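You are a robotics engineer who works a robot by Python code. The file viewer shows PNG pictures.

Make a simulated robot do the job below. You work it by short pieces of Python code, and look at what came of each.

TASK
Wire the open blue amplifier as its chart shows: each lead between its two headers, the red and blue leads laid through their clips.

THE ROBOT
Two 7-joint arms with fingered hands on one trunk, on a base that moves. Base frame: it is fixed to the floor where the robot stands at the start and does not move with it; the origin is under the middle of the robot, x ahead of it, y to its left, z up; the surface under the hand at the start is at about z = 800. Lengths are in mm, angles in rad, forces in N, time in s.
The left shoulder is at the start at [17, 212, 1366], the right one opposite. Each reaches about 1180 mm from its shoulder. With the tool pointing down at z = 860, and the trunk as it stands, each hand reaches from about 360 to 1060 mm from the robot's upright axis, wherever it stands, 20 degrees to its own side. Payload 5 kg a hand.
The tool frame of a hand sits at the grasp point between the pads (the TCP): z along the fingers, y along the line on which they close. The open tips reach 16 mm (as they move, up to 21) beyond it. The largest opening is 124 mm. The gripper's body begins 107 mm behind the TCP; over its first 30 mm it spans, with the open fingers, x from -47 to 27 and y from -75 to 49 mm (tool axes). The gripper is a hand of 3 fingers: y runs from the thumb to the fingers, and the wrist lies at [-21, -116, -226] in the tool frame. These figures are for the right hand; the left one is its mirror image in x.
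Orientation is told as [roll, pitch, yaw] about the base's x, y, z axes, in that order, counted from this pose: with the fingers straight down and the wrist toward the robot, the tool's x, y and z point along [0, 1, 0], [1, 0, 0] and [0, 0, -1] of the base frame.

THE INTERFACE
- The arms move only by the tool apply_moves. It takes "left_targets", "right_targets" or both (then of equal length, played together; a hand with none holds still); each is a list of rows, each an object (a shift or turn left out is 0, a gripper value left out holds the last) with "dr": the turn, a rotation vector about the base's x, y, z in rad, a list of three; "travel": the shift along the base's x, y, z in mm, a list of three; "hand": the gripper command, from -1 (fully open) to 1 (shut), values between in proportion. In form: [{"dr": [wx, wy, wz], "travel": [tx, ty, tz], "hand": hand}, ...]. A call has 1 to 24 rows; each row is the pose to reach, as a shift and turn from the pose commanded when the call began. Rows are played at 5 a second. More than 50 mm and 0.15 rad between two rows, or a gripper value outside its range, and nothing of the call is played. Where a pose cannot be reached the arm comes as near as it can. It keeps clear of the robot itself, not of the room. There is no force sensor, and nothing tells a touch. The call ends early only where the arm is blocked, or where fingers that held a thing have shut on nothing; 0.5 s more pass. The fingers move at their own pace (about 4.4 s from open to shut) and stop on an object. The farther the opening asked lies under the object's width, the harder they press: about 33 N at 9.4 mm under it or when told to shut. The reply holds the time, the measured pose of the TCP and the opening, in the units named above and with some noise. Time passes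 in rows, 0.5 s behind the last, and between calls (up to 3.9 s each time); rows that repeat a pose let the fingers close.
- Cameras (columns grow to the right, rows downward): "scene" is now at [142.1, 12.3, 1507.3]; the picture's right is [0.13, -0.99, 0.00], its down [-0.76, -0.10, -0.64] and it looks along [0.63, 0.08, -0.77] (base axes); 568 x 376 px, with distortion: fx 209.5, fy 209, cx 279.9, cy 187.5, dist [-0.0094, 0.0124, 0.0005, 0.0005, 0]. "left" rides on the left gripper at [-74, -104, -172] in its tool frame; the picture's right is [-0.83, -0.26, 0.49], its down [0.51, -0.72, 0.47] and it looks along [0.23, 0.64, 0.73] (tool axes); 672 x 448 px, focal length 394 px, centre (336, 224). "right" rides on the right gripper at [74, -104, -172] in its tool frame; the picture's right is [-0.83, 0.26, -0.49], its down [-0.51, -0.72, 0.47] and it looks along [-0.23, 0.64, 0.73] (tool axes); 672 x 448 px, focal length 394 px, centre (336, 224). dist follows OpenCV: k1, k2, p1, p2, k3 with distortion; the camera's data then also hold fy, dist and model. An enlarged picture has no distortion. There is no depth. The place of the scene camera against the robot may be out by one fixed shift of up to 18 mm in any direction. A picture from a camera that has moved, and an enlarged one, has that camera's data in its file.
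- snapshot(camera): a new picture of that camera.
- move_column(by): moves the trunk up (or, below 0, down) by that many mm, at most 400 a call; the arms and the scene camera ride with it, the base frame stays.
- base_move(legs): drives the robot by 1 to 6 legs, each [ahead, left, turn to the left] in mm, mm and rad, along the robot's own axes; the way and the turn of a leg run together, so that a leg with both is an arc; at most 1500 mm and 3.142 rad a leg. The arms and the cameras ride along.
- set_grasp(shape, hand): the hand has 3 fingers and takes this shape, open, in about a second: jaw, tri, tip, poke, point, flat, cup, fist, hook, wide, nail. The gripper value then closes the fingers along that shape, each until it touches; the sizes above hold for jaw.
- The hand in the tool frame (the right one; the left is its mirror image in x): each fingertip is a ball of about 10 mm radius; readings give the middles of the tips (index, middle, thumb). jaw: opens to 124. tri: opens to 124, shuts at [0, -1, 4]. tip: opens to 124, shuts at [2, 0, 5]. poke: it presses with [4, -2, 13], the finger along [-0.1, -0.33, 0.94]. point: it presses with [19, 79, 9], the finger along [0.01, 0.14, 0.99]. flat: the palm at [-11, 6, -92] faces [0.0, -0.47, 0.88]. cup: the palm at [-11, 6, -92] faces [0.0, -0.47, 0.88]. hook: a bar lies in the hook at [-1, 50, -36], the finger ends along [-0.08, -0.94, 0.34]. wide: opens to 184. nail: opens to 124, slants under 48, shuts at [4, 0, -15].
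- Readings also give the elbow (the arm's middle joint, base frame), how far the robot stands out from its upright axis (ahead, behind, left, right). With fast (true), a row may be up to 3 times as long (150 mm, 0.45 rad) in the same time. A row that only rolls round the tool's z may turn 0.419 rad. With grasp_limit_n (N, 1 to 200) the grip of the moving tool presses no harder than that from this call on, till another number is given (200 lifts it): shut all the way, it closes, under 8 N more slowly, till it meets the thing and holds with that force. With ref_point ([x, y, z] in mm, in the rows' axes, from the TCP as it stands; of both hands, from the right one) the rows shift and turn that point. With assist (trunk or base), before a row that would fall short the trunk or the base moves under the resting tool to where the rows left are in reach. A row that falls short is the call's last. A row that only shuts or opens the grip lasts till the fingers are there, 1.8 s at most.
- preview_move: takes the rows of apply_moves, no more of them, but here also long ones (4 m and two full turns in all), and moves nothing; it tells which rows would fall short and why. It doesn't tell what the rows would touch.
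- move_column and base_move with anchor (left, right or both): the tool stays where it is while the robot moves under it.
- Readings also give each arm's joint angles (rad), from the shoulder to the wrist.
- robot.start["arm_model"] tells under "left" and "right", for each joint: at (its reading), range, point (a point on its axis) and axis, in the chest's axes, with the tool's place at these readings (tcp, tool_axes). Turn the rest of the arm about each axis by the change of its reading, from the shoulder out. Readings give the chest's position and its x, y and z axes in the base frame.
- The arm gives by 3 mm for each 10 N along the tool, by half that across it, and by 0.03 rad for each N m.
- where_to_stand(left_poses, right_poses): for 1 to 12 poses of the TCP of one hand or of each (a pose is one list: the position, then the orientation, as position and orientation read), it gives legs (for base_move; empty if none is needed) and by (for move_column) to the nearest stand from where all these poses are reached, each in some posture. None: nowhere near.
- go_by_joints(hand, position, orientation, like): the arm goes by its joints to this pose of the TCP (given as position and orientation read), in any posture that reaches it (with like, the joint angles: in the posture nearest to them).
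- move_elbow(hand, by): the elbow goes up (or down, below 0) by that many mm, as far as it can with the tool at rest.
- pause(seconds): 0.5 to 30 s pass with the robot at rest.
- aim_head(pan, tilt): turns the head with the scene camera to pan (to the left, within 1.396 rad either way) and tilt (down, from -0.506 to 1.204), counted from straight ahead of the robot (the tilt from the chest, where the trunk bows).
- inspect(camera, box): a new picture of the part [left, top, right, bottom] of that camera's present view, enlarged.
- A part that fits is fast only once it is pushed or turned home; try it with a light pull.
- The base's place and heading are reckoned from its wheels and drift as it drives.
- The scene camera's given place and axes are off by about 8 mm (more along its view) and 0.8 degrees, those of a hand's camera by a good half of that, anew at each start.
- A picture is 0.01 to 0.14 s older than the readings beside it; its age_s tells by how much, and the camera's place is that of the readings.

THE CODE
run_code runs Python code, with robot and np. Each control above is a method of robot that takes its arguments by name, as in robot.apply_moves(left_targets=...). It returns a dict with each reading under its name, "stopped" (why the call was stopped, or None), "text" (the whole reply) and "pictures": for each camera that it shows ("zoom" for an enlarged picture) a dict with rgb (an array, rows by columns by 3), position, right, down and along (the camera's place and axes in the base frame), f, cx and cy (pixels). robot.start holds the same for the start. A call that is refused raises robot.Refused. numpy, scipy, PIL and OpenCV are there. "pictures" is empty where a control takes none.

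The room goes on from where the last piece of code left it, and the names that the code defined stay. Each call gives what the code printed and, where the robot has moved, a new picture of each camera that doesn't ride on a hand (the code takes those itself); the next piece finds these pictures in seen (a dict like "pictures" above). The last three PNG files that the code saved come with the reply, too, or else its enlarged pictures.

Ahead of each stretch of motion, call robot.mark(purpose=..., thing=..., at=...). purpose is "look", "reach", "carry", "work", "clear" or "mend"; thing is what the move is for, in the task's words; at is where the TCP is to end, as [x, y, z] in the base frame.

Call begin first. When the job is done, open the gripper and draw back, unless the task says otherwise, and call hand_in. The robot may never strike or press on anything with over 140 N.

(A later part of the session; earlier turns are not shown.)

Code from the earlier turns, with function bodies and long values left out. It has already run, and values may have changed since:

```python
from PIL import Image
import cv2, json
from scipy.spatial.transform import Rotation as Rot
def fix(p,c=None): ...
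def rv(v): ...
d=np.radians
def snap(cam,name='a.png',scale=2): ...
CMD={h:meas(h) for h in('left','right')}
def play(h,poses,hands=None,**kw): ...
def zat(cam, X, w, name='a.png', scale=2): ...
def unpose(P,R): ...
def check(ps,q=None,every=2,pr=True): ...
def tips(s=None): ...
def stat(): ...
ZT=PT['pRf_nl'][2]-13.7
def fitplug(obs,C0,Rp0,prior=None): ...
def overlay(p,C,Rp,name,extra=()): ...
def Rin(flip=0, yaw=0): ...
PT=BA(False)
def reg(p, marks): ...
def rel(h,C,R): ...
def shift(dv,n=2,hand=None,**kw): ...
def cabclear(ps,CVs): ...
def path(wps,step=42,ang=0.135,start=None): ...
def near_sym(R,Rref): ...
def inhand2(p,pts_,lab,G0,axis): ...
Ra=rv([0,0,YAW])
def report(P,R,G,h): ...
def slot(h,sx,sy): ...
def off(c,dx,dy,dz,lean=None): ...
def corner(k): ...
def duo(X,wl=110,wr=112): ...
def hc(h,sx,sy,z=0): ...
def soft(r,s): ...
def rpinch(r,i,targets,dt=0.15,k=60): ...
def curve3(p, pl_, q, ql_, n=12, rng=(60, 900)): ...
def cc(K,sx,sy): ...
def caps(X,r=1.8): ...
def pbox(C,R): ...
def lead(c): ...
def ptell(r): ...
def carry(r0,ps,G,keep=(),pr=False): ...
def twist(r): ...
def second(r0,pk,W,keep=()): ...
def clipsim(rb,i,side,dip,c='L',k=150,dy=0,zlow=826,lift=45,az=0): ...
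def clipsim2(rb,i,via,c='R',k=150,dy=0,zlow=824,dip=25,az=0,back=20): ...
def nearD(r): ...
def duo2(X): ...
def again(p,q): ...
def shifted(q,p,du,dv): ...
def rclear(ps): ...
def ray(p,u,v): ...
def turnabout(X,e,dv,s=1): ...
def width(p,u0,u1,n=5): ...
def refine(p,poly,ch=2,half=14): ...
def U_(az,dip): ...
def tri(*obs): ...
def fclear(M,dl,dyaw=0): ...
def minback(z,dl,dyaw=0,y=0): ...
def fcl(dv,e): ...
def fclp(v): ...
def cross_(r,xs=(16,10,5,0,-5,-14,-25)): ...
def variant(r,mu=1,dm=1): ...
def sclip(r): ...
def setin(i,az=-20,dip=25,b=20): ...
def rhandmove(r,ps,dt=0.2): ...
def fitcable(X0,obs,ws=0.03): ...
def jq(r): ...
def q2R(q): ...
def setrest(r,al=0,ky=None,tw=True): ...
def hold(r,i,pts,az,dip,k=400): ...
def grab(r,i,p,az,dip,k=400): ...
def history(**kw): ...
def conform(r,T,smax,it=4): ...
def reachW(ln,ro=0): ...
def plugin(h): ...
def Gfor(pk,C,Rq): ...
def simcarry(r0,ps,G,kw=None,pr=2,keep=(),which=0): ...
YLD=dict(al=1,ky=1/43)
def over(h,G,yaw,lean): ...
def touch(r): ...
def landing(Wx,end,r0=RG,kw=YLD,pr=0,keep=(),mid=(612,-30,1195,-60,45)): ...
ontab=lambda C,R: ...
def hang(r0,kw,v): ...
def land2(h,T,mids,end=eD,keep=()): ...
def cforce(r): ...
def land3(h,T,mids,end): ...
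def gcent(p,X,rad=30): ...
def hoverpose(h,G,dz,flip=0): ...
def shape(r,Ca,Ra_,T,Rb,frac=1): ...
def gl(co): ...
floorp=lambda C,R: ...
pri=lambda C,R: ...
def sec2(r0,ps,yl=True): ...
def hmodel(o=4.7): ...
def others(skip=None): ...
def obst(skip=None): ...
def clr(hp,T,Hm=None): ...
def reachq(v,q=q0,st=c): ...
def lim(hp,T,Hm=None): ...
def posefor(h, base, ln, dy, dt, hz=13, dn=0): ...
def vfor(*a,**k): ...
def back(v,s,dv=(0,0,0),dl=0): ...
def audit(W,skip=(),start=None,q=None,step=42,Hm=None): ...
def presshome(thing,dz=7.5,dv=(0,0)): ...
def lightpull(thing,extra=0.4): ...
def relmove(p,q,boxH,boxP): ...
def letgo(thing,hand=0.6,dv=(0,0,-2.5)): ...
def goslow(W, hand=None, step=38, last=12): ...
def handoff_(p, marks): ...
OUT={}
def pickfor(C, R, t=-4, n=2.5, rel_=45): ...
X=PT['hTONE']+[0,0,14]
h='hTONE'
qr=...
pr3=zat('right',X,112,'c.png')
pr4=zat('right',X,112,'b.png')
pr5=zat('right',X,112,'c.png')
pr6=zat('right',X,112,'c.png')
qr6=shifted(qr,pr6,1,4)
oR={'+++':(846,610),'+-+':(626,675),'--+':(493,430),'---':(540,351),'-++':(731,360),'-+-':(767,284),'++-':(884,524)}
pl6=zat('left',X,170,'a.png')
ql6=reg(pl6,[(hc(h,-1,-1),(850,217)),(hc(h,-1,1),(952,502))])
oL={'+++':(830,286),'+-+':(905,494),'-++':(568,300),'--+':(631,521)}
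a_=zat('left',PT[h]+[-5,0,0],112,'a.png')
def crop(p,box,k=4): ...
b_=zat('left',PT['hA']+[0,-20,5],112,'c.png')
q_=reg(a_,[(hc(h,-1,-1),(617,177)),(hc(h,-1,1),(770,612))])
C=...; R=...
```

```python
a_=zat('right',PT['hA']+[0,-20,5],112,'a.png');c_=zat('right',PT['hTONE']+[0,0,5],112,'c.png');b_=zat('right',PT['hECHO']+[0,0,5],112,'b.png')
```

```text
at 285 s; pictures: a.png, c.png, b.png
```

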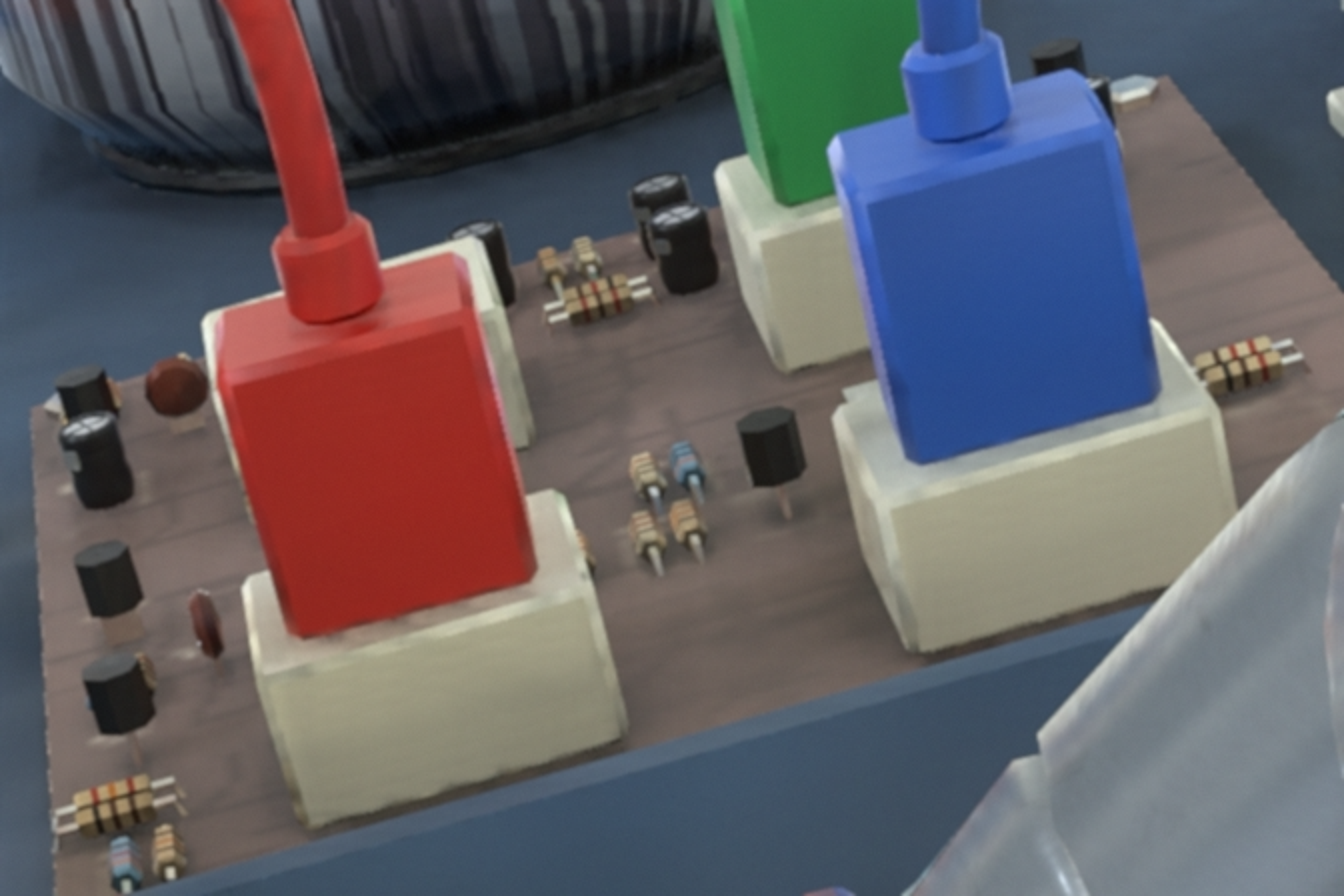

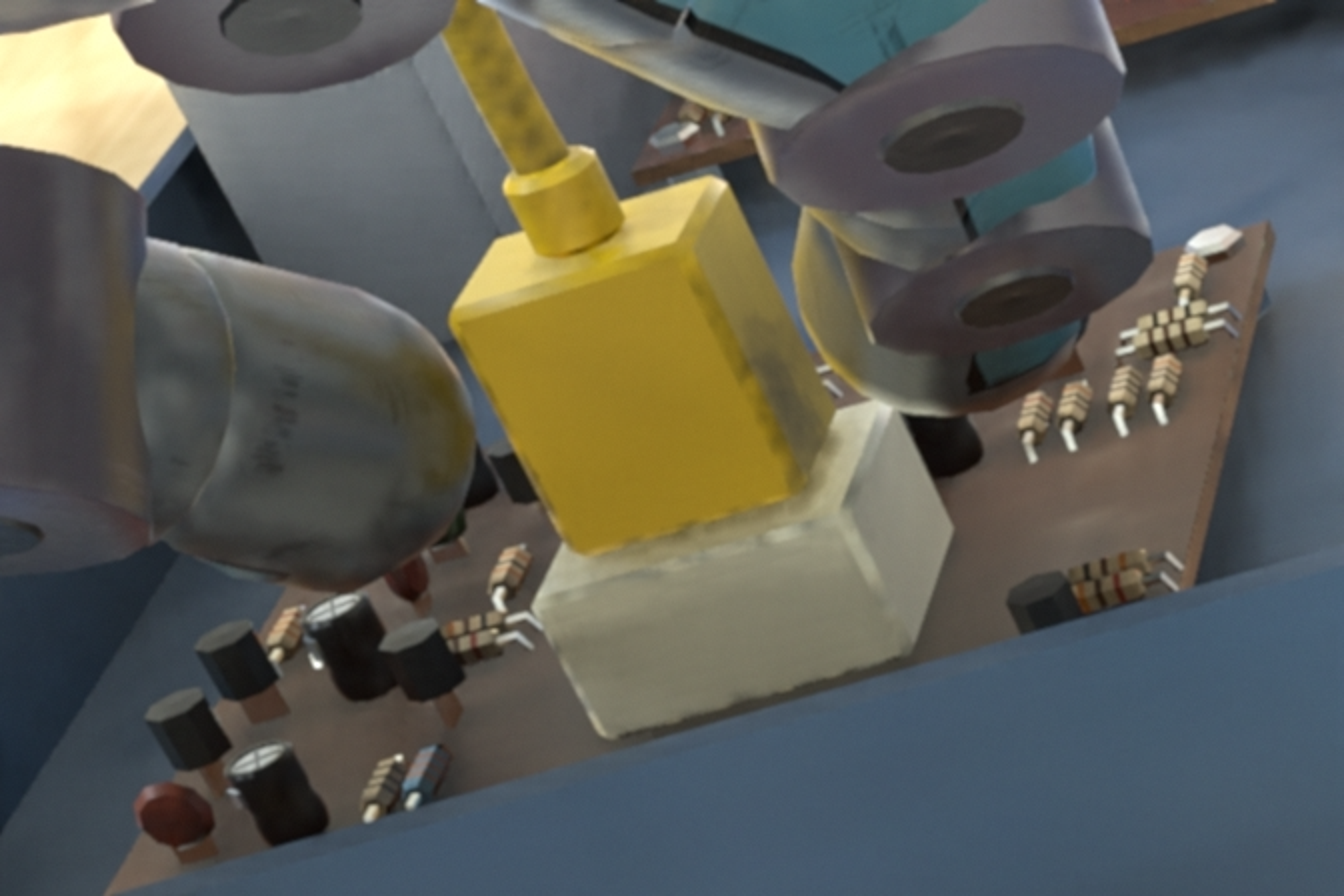

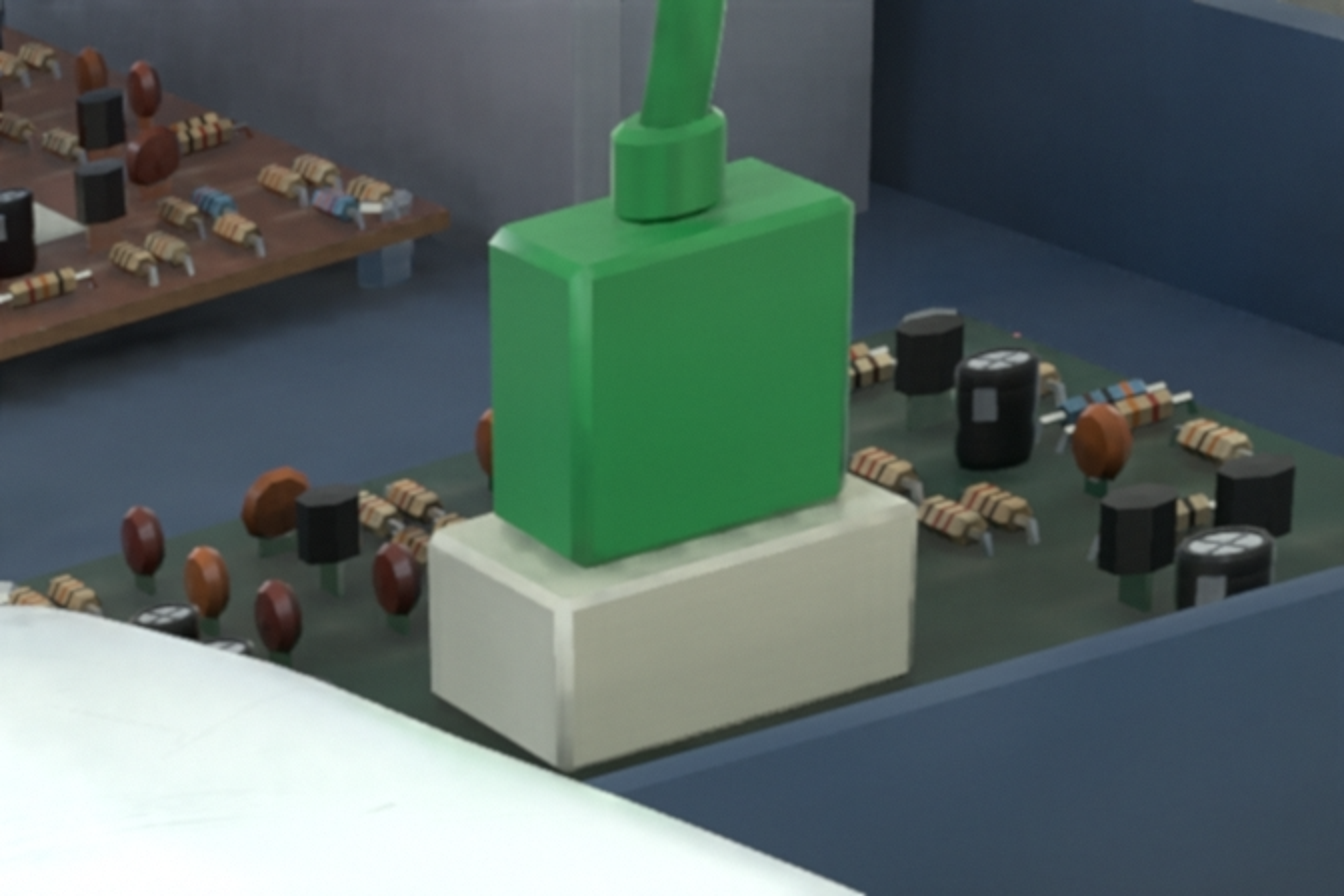

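```python
def seat(hh,p,mk,ob):
    q_=reg(p,[(hc(hh,*k),u) for k,u in mk]);C,R=fitplug([(q_,ob)],PT[hh]+[0,0,10],Rin(1),prior=lambda C,R:list((C+R@[14,0,0]-PT[hh])[:2]/.4));rel(hh,C,R);return q_,C,R
seat('hA',a_,[((-1,1),(268,675)),((-1,-1),(583,598)),((1,-1),(560,489)),((1,1),(242,578))],{'+++':(535,580),'+-+':(297,640),'--+':(230,383),'-++':(477,318),'---':(218,311),'-+-':(460,251)})
seat('hECHO',b_,[((-1,1),(563,601)),((1,1),(429,534)),((-1,-1),(916,500))],{'+-+':(583,569),'+++':(843,494),'+--':(494,513),'--+':(581,269),'-++':(855,197),'---':(489,232),'-+-':(751,155)})
_=seat('hTONE',c_,[((-1,1),(532,606)),((-1,-1),(842,514)),((1,-1),(888,395))],{'+-+':(579,558),'+++':(800,492),'--+':(447,316),'-++':(686,250),'---':(494,237),'-+-':(719,172)})
```

```text
right reg [-0.47 -0.77 -0.93  0.61 -0.08 -1.46] res [-3.52  3.44  2.73 -4.9  -1.24  0.53  1.96  0.86]
fit rms mm 0.12 max 0.3
tongue tip from slot [ 0.24  0.29 -7.7 ] centre [-0.41 -0.3  10.27] turn xyz [ 1.88 -2.07 -0.6 ]
right reg [-0.23 -0.61 -0.16  1.26 -0.19 -0.11] res [-0.33  0.91  0.18 -1.64  0.11  0.52]
fit rms mm 0.11 max 0.24
tongue tip from slot [ 0.08  0.07 -7.81] centre [-0.05 -0.04 10.19] turn xyz [ 0.35 -0.42 -1.12]
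right reg [-0.54 -0.55 -0.17  0.45 -0.73  0.55] res [-0.39 -1.01  0.08  0.15  0.2   0.77]
fit rms mm 0.15 max 0.36
tongue tip from slot [ 0.15 -0.14 -7.28] centre [-0.07 -0.18 10.72] turn xyz [ 0.14 -0.69 -0.28]
at 285 s; pictures: none, as the robot has not moved
```

```python
P_,R_=CMD['left'];p1=(P_+[3.5,0.3,0.5],R_)
robot.mark(purpose='work',thing='press home the plug of the yellow lead in TONE',at=[float(v) for v in p1[0]+[0,0,-6.5]])
play('left',[p1,p1,(p1[0]+[0,0,-3.2],R_),(p1[0]+[0,0,-6.5],R_)],[None,1,None,None]);stat()
pr7=zat('right',X,112,'c.png');relmove(pr6,pr7,(620,725,990,855),[(500,300,680,440)]);pl7=zat('left',X,170,'a.png')
print(((tips()[[0,2]]-PT[h])@Ra).round(1))
```

```text
t 287.4 None cmd [562.01 -15.26 835.13 -88.04  42.74  -1.22] meas [561.24 -15.42 842.23 -87.79  43.02  -1.41] w 14.8 tips [[-3.8, 14.7, 4.7], [12.2, -5.7, -66.5], [2.1, -15.8, 2.5]] q [0.883, 0.578, -1.566, 2.154, -0.056, -0.93, 0.024] elb [392.6, 540.2, 1047.5]
header moved [ 9 -9] plug against it [array([ 21, -10])]
[[ -2.9 -15.8  11. ]
 [  0.1  14.8  16. ]]
at 287 s; pictures: scene, c.png, a.png
```

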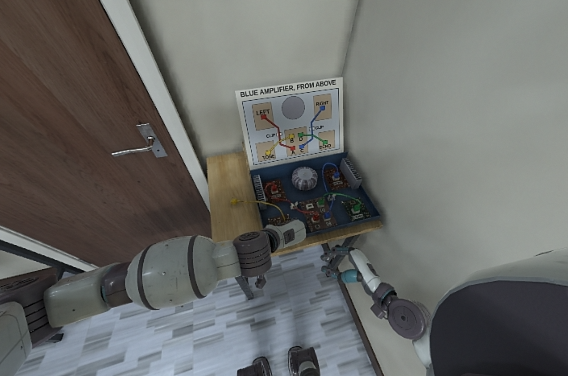

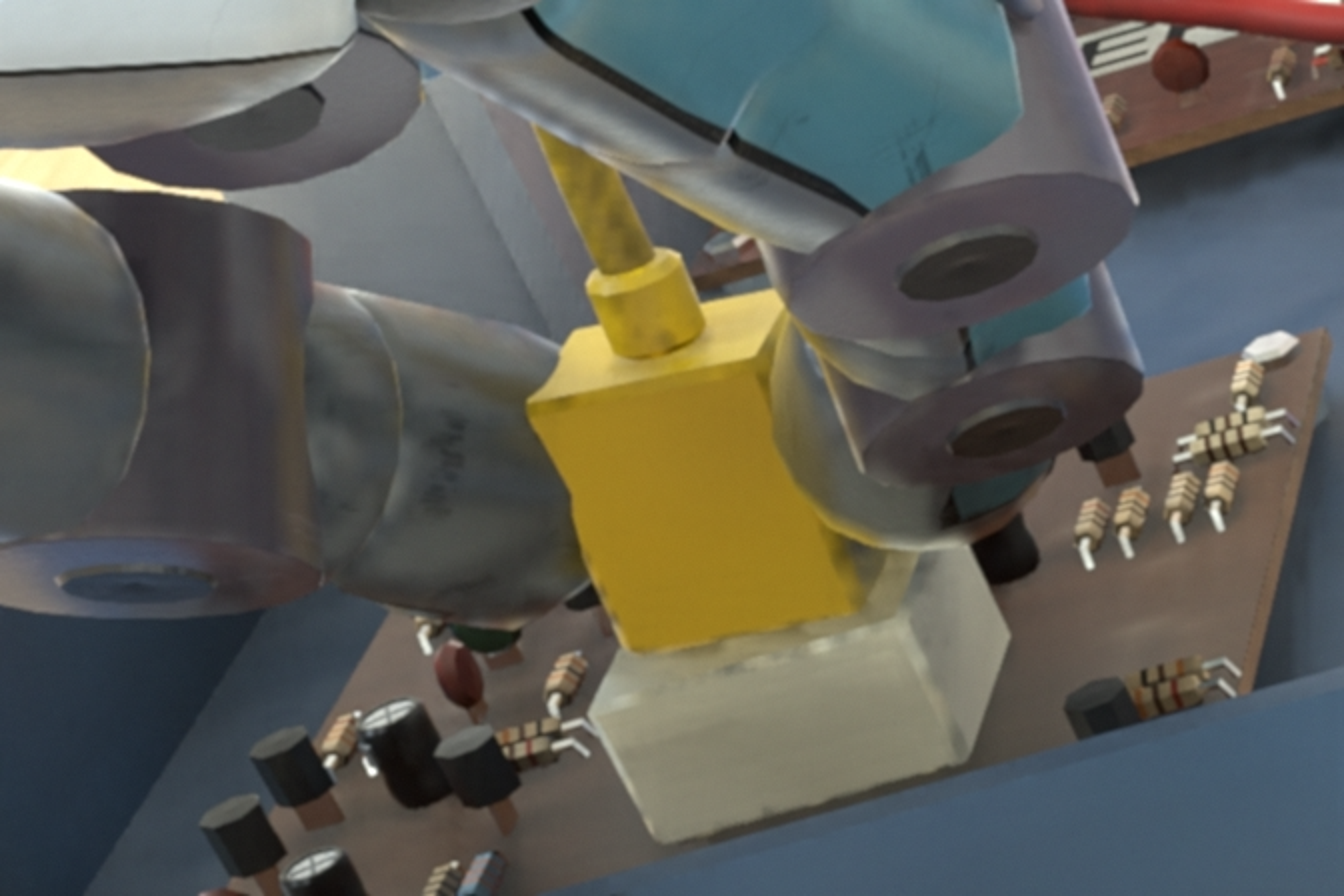

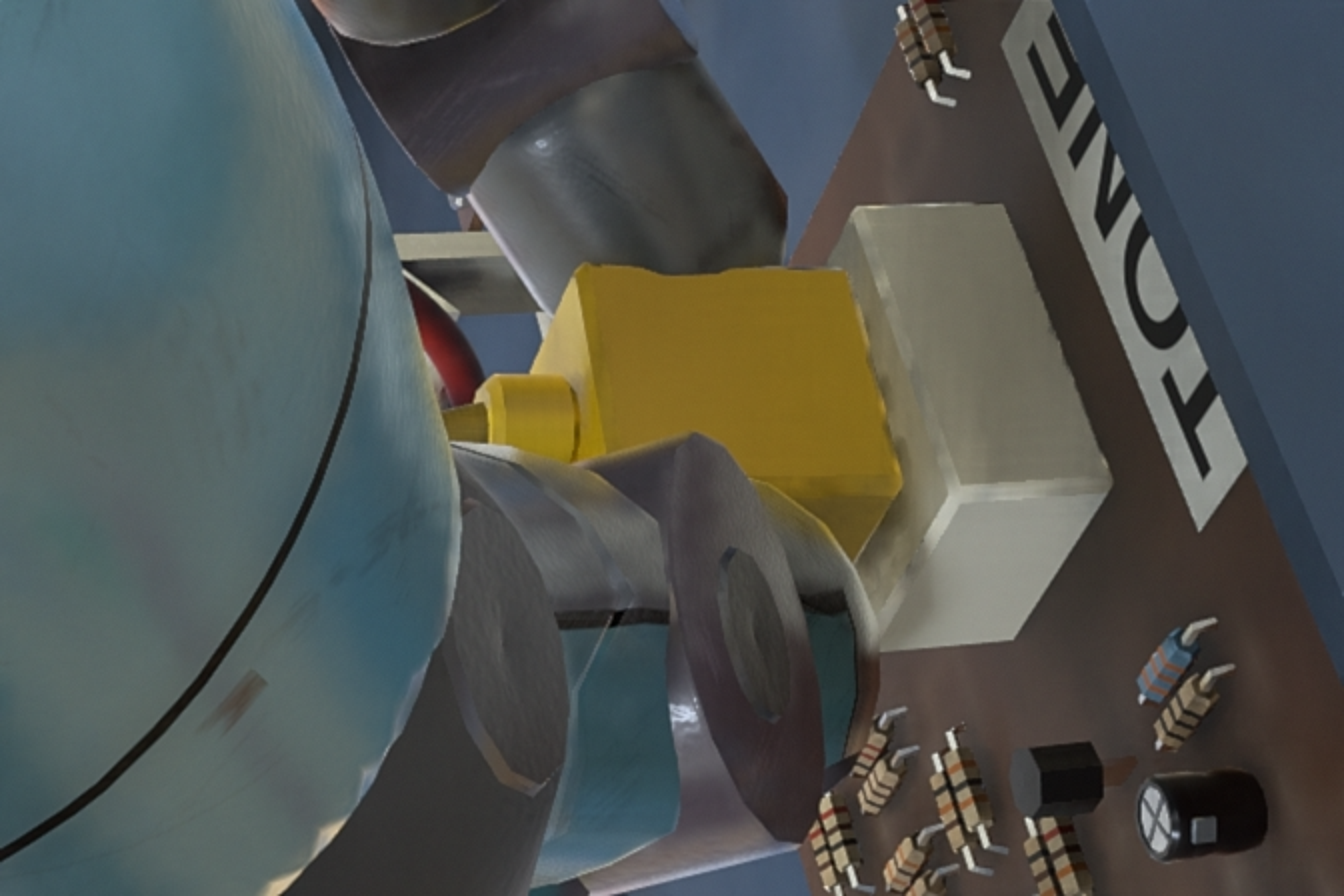

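```python
qr7=shifted(qr,pr7,10,-5)
ql7=reg(pl7,[(hc(h,-1,-1),(857,206)),(hc(h,-1,1),(956,491))])
oL={'+++':(846,268),'+-+':(905,486),'-++':(580,262)}
oR={'+++':(858,609),'+-+':(630,657),'--+':(523,402),'---':(572,329),'-++':(760,357)}
C,R=fitplug([(ql7,oL),(qr7,oR)],PT[h]+[0,0,11],Rin(1));tip,e=rel(h,C,R)
```

```text
left reg [-0.53  0.71 -0.28 -0.48 -0.41  0.08] res [-0.24 -0.32  0.12  0.44]
fit rms mm 0.17 max 0.29
tongue tip from slot [ 0.07  0.36 -7.57] centre [ 0.4  -0.88 10.39] turn xyz [ 3.94  1.14 -2.44]
at 287 s; pictures: none, as the robot has not moved
```

```python
Xp=PT[h]+Ra@[0,-9,0]
ps=[turnabout(Xp,[-6.5,0,2],np.array([-0.3,0.5,-1.5])*s,s) for s in(.5,1)]
print(unpose(*ps[-1]));check(ps,every=1)
robot.mark(purpose='work',thing='press home the plug of the yellow lead in TONE',at=[float(v) for v in ps[-1][0]])
play('left',ps,[None]*2);stat()
pr8=zat('right',X,112,'c.png');relmove(pr6,pr8,(620,725,990,855),[(500,300,680,440)]);pl8=zat('left',X,170,'a.png')
print(((tips()[[0,2]]-PT[h])@Ra).round(1))
```

```text
[561.38 -14.2  832.68 -80.09  42.27 -10.01]
0 [562 -15 834 -84  43  -6] [ 0.84  0.59 -1.54  2.14 -0.11 -0.87  0.07] [ 378  549 1040] err 0.0 [(12, 'floor', 5), (23, 'wallF', 6)]
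1 [561 -14 833 -80  42 -10] [ 0.8   0.61 -1.52  2.13 -0.16 -0.82  0.12] [ 363  555 1033] err 0.0 [(10, 'floor', 5), (21, 'wallF', 6)]
t 288.3 None cmd [561.38 -14.2  832.68 -80.09  42.27 -10.01] meas [559.97 -15.5  840.66 -79.75  42.56 -10.37] w 14.5 tips [[-2.2, 16.3, 3.7], [12.0, -2.6, -71.6], [4.0, -15.9, 2.3]] q [0.803, 0.609, -1.511, 2.15, -0.164, -0.831, 0.113] elb [363.6, 556.4, 1032.4]
header moved [  7 -10] plug against it [array([16, -5])]
[[ -3.2 -17.3  13.1]
 [ -0.4  15.4  14. ]]
at 288 s; pictures: scene, c.png, a.png
```

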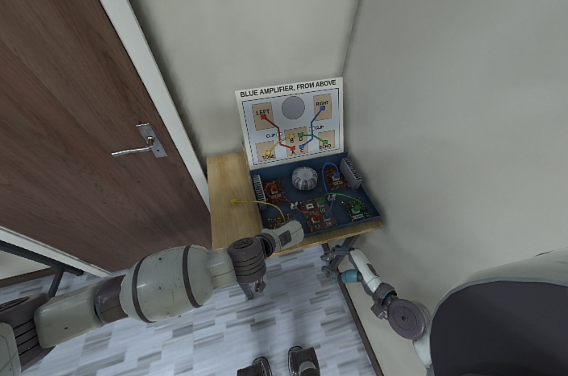

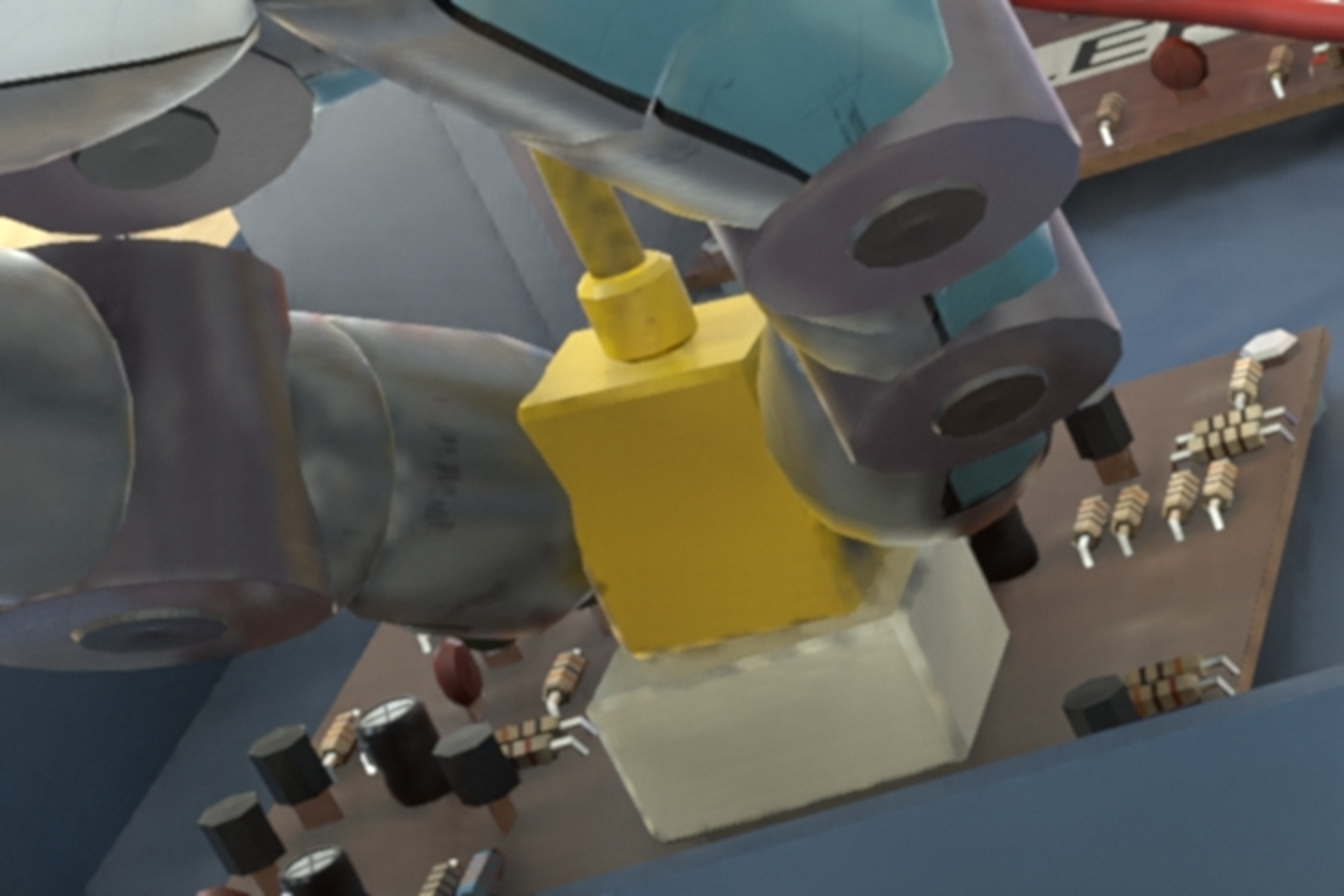

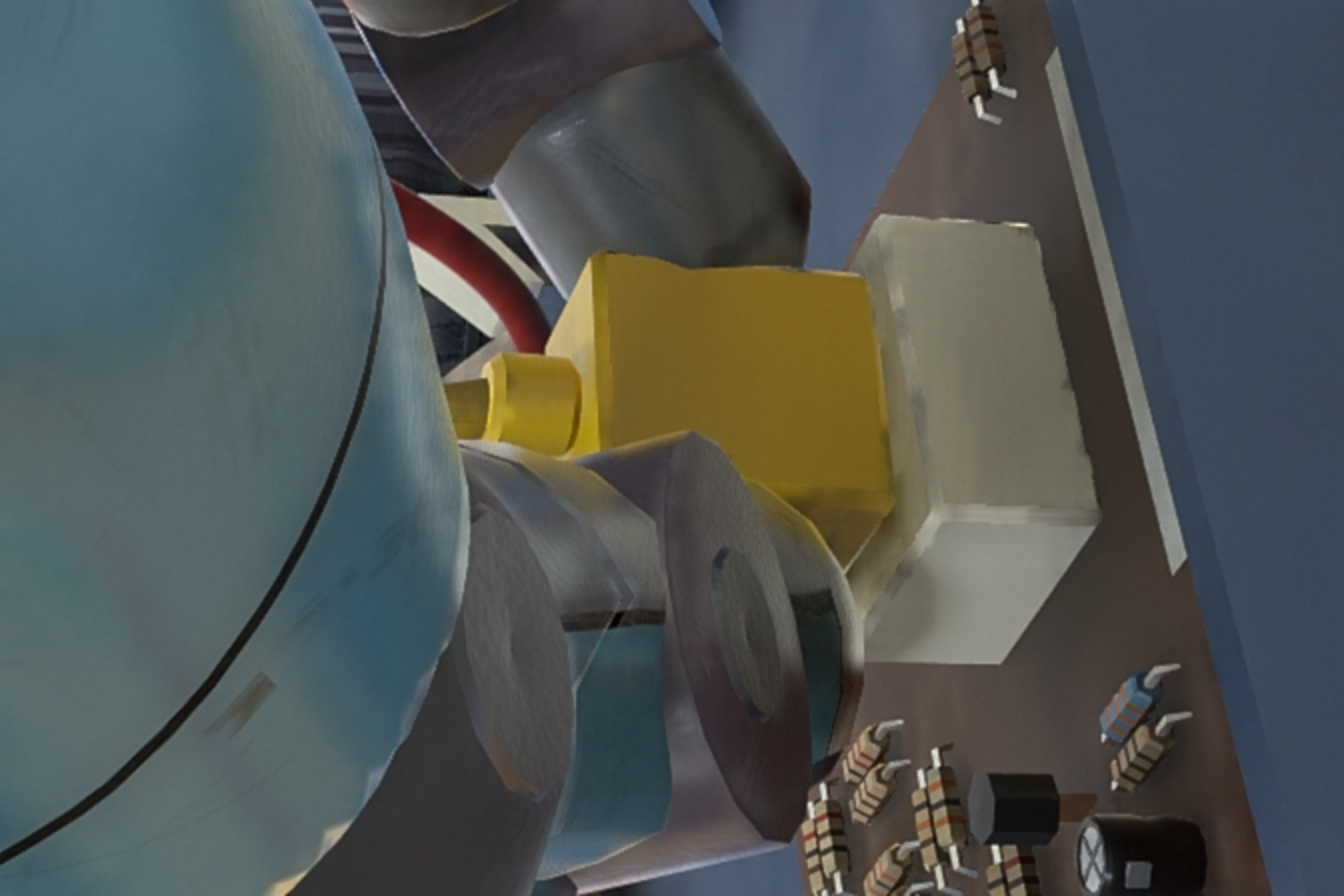

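```python
shift([-0.3,2.2,-0.8],n=1)
pr9=zat('right',X,112,'c.png');relmove(pr6,pr9,(620,725,990,855),[(500,300,680,440)]);pl9=zat('left',X,170,'a.png')
print(((tips()[[0,2]]-PT[h])@Ra).round(1))
```

```text
t 288.9 None cmd [561.08 -12.   831.88 -80.09  42.27 -10.01] meas [559.87 -15.01 840.46 -79.7   42.54 -10.6 ] w 14.4 tips [[-3.5, 16.6, 4.8], [12.0, -2.6, -71.6], [4.1, -14.0, 2.8]] q [0.801, 0.614, -1.51, 2.15, -0.166, -0.822, 0.113] elb [361.6, 553.8, 1030.6]
header moved [ 1 -8] plug against it [array([13, -1])]
[[ -3.5 -17.4  11.3]
 [ -0.   13.9  13.8]]
at 289 s; pictures: scene, c.png, a.png
```

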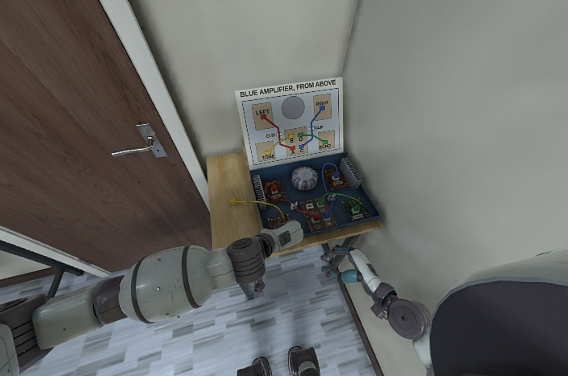

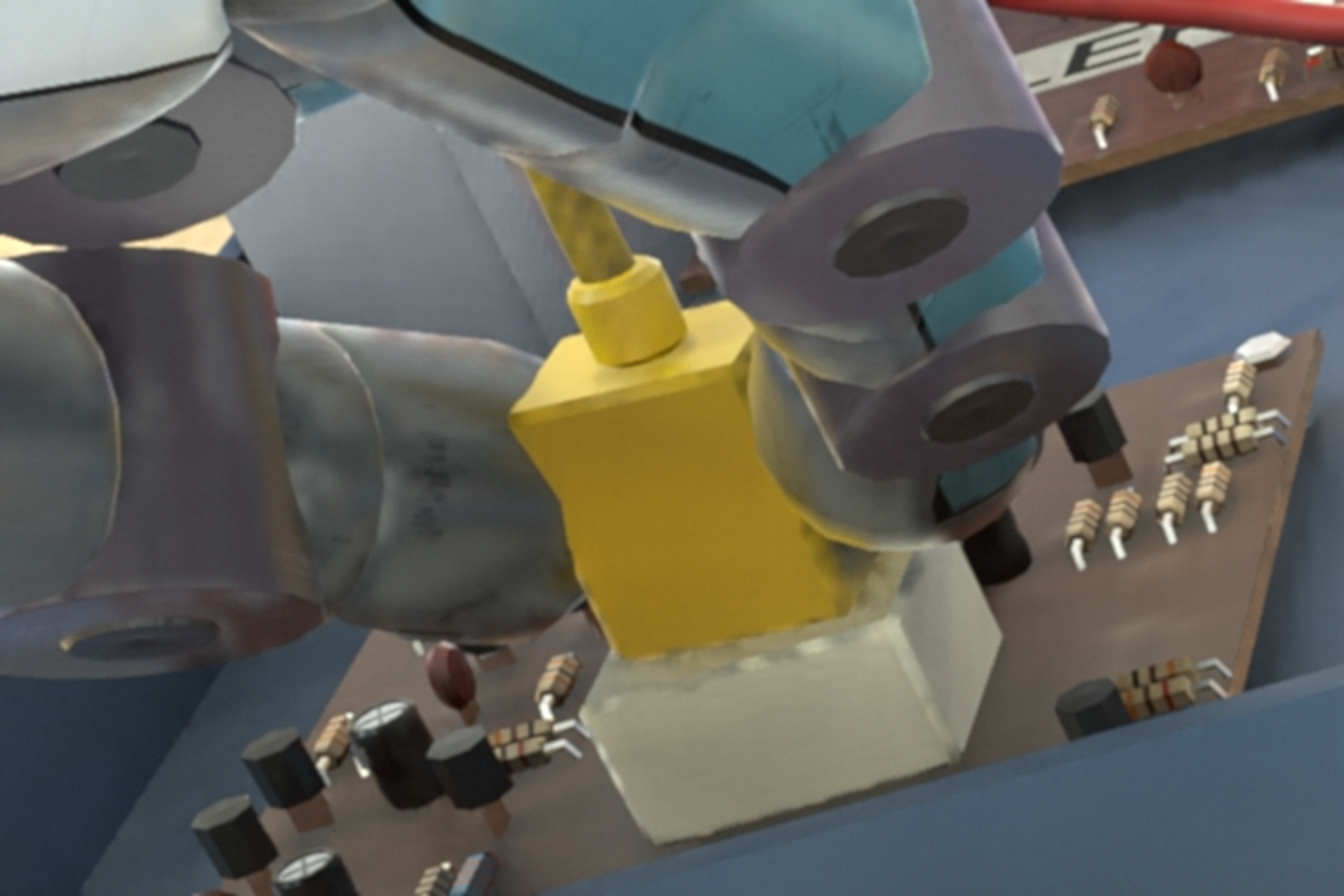

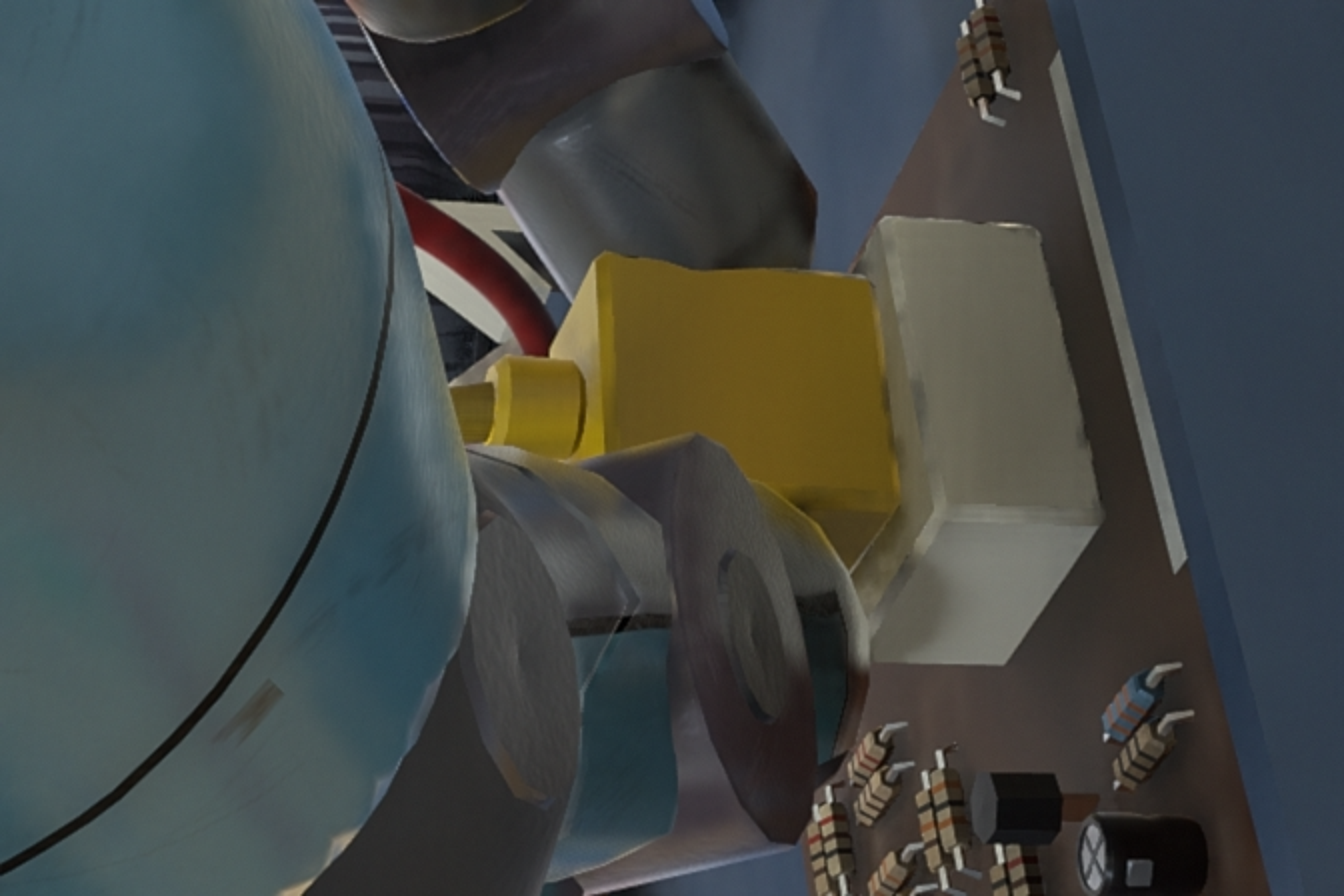

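```python
qr9=shifted(qr,pr9,2,-4)
ql9=reg(pl9,[(hc(h,-1,-1),(884,215)),(hc(h,-1,1),(941,513))])
oL={'+++':(872,277),'+-+':(902,506),'-++':(604,249)}
oR={'+++':(850,611),'+-+':(623,663),'--+':(506,417),'---':(558,337),'-++':(742,365)}
C,R=fitplug([(ql9,oL),(qr9,oR)],PT[h]+[0,0,11],Rin(1));tip,e=rel(h,C,R)
C,R=fitplug([(qr9,oR)],PT[h]+[0,0,11],Rin(1),prior=lambda C,R:list((C+R@[14,0,0]-PT[h])[:2]/.4));tip,e=rel(h,C,R)
Image.fromarray(np.vstack([np.hstack([crop(pr9,(560,481,960,741),3),crop(pr4,(569,478,969,738),3)]),np.hstack([crop(pr5,(558,496,958,756),3),crop(pr6,(559,489,959,749),3)])])).save('b.png')
```

```text
left reg [ 0.   -0.2   0.41  0.03  0.01 -0.01] res [ 0.13  0.81 -0.12 -0.8 ]
fit rms mm 0.11 max 0.2
tongue tip from slot [ 0.37  0.14 -7.77] centre [ 0.21 -0.56 10.21] turn xyz [ 2.23 -0.46 -3.49]
fit rms mm 0.1 max 0.2
tongue tip from slot [ 0.07  0.1  -7.69] centre [-0.02 -0.63 10.29] turn xyz [ 2.33 -0.22 -3.28]
at 289 s; pictures: b.png
```

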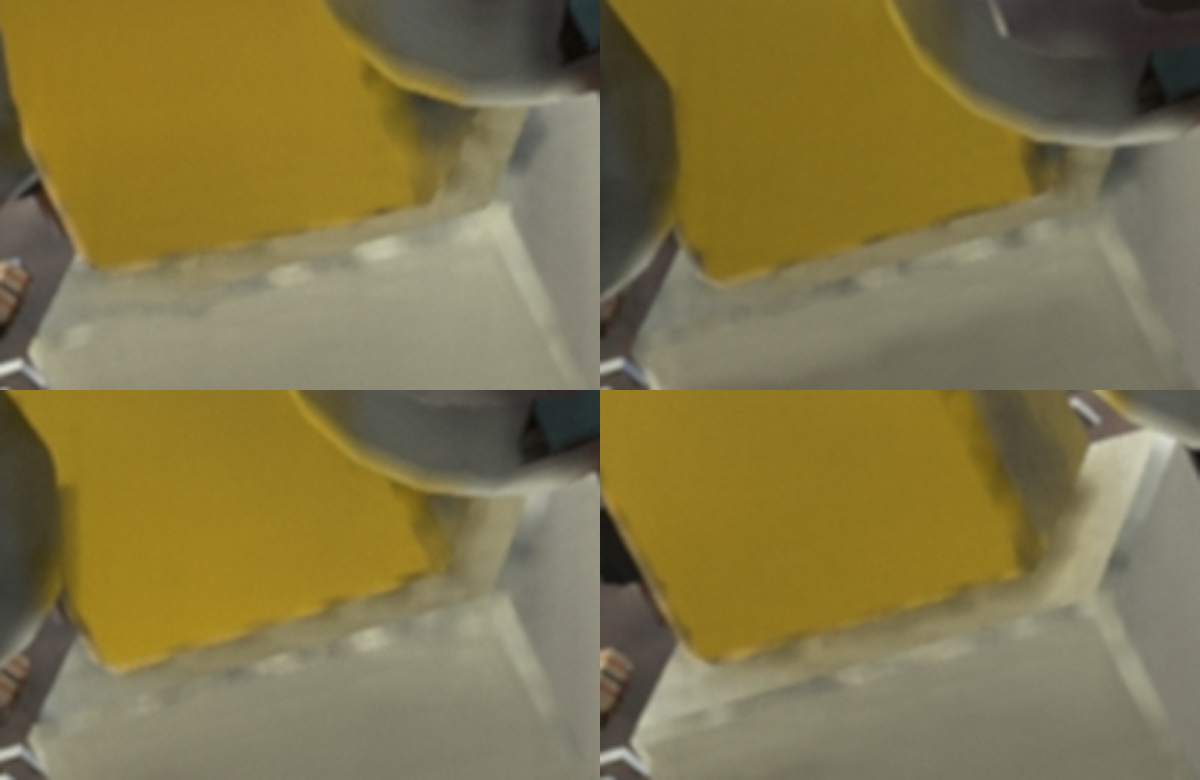

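```python
letgo('plug of the yellow lead in TONE',0.6,dv=(-0.3,-1.2,2.5))
pr10=zat('right',X,112,'c.png');relmove(pr6,pr10,(620,725,990,855),[(500,300,680,440),(690,270,790,400)]);pl10=zat('left',X,170,'a.png')
print(((tips()[[0,2]]-PT[h])@Ra).round(1))
ps6=zat('scene',np.array([720,155,810.]),40,'b.png')
```

```text
t 290.4 None cmd [560.78 -13.2  834.38 -80.09  42.27 -10.01] meas [560.95 -12.69 835.95 -80.12  42.36 -10.03] w 26.9 tips [[-1.9, 20.4, 4.4], [12.4, -3.0, -68.1], [3.7, -20.7, 2.6]] q [0.815, 0.613, -1.527, 2.147, -0.166, -0.827, 0.124] elb [367.3, 556.7, 1037.7]
header moved [2 7] plug against it [array([3, 6]), array([3, 6])]
[[ -1.3 -18.6   8.6]
 [  0.6  22.8   8.4]]
at 290 s; pictures: scene, c.png, a.png, b.png
```

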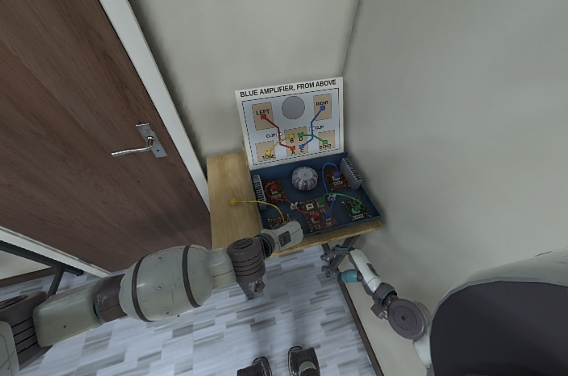

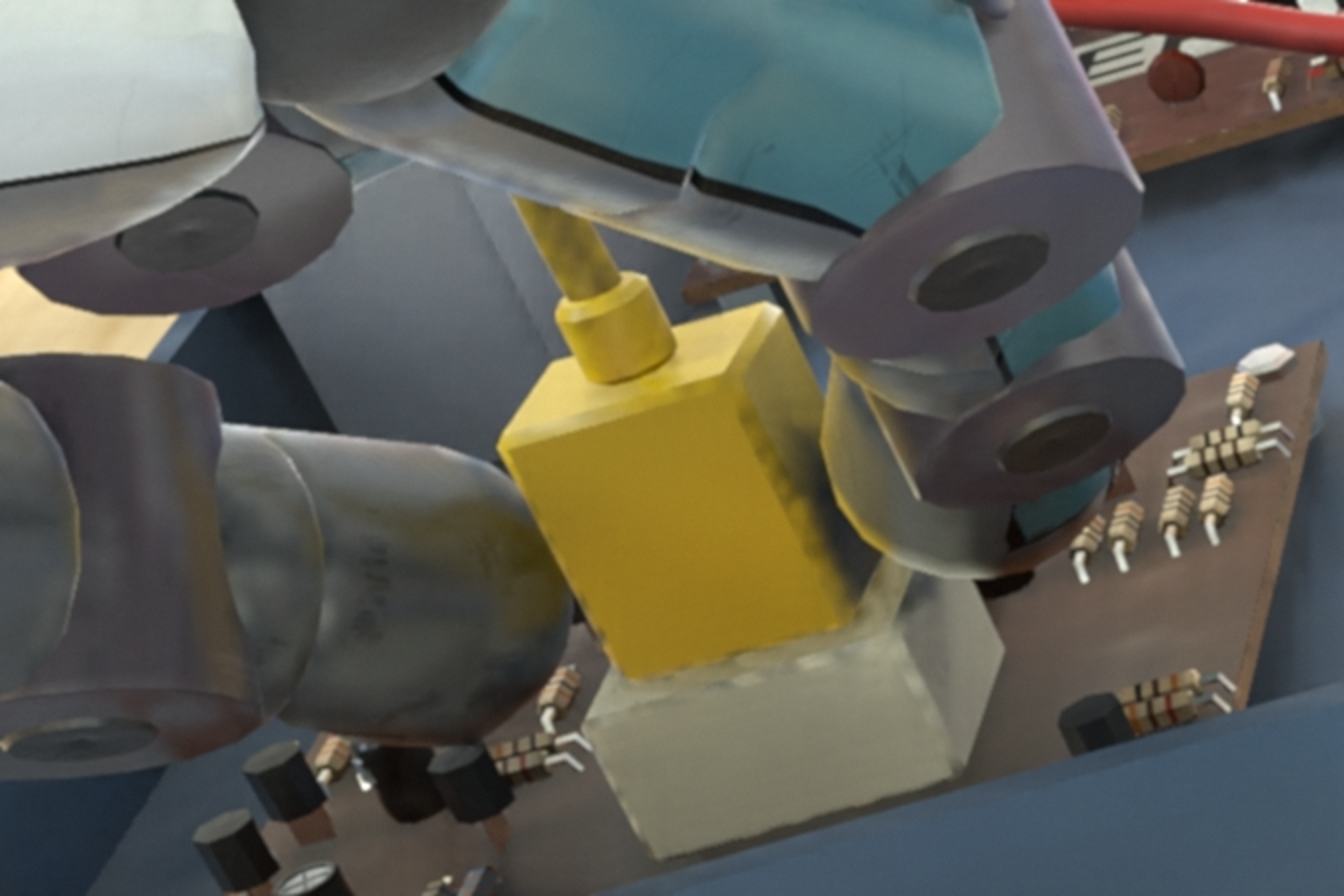

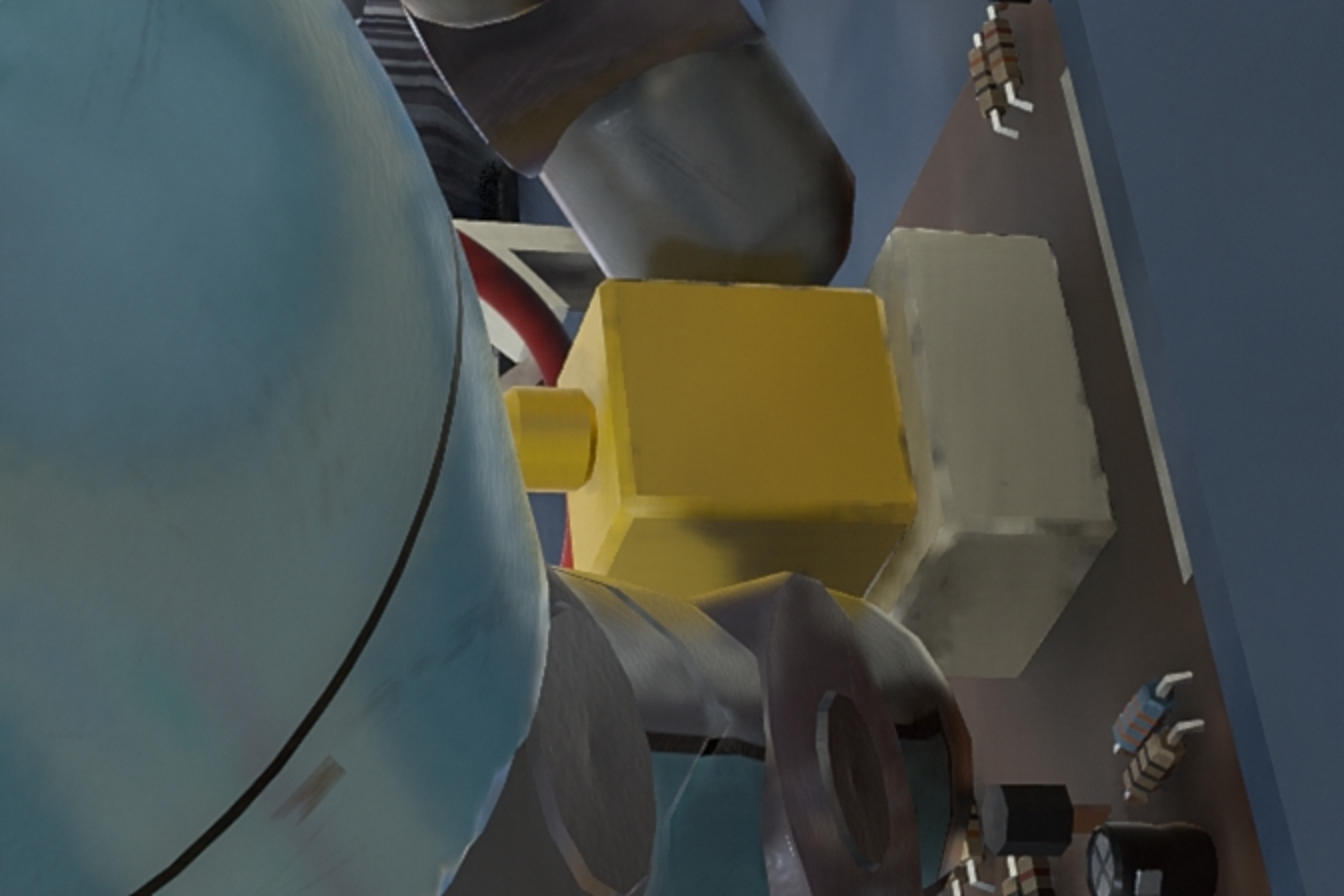

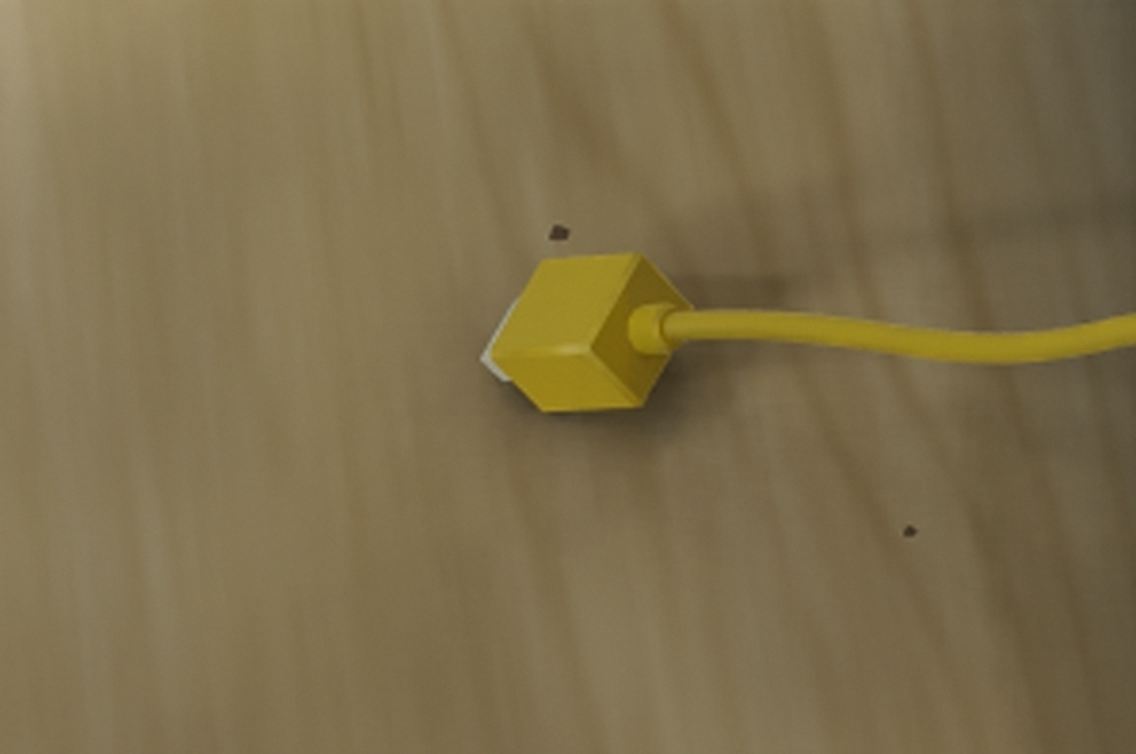

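```python
ALLK=[a+b+c for a in '+-t' for b in '+-' for c in '+-']
low=lambda C,R:min((C+R@corner(k))[2] for k in ALLK)
oS={'+++':(489,357),'+-+':(543,258),'-++':(587,349),'--+':(640,252),'++-':(543,413),'-+-':(642,407),'---':(694,309),'t++':(480,360)}
Rg=rv([0,0,d(60)])@rv([0,d(27),0])
Cf,Rf=fitplug([(fix(ps6),oS)],np.array([720,155,812.]),Rg,prior=lambda C,R:[(low(C,R)-ZT+.3)/.3])
print(Cf,Rf,Rot.from_matrix(Rf).as_euler('ZYX',degrees=True),{k:round((Cf+Rf@corner(k))[2]-ZT,1) for k in ALLK})
pk2=np.array(pickfor(Cf,Rf,t=-4));print(pk2)
overlay(fix(ps6),Cf,Rf,'b.png')
zs=zat('scene',np.array([650,60,830.]),110,'a.png')
print(OUT.keys(),YLD)
```

```text
fit rms mm 0.13 max 0.23
[726.99 152.85 809.58] [[ 0.45 -0.86  0.25]
 [ 0.75  0.51  0.41]
 [-0.48  0.    0.88]] [59.02 28.73  0.  ] {'+++': np.float64(11.4), '++-': np.float64(-0.3), '+-+': np.float64(11.4), '+--': np.float64(-0.3), '-++': np.float64(20.7), '-+-': np.float64(9.0), '--+': np.float64(20.7), '---': np.float64(9.0), 't++': np.float64(2.9), 't+-': np.float64(0.2), 't-+': np.float64(2.9), 't--': np.float64(0.2)}
[725.8  150.87 813.69 -30.98  16.27   0.  ]
dict_keys([('a', 0.9, True), ('a', 0.9, False), ('a', 0.5, True), ('a', 0.5, False), ('b', 0.9, True), ('b', 0.9, False), ('b', 0.5, True), ('b', 0.5, False), ('c', 0.9, True), ('c', 0.9, False), ('c', 0.5, True), ('c', 0.5, False), ('d', 0.9, True), ('d', 0.9, False), ('d', 0.5, True), ('d', 0.5, False)]) {'al': 1, 'ky': 0.023255813953488372}
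at 290 s; pictures: b.png, a.png
```

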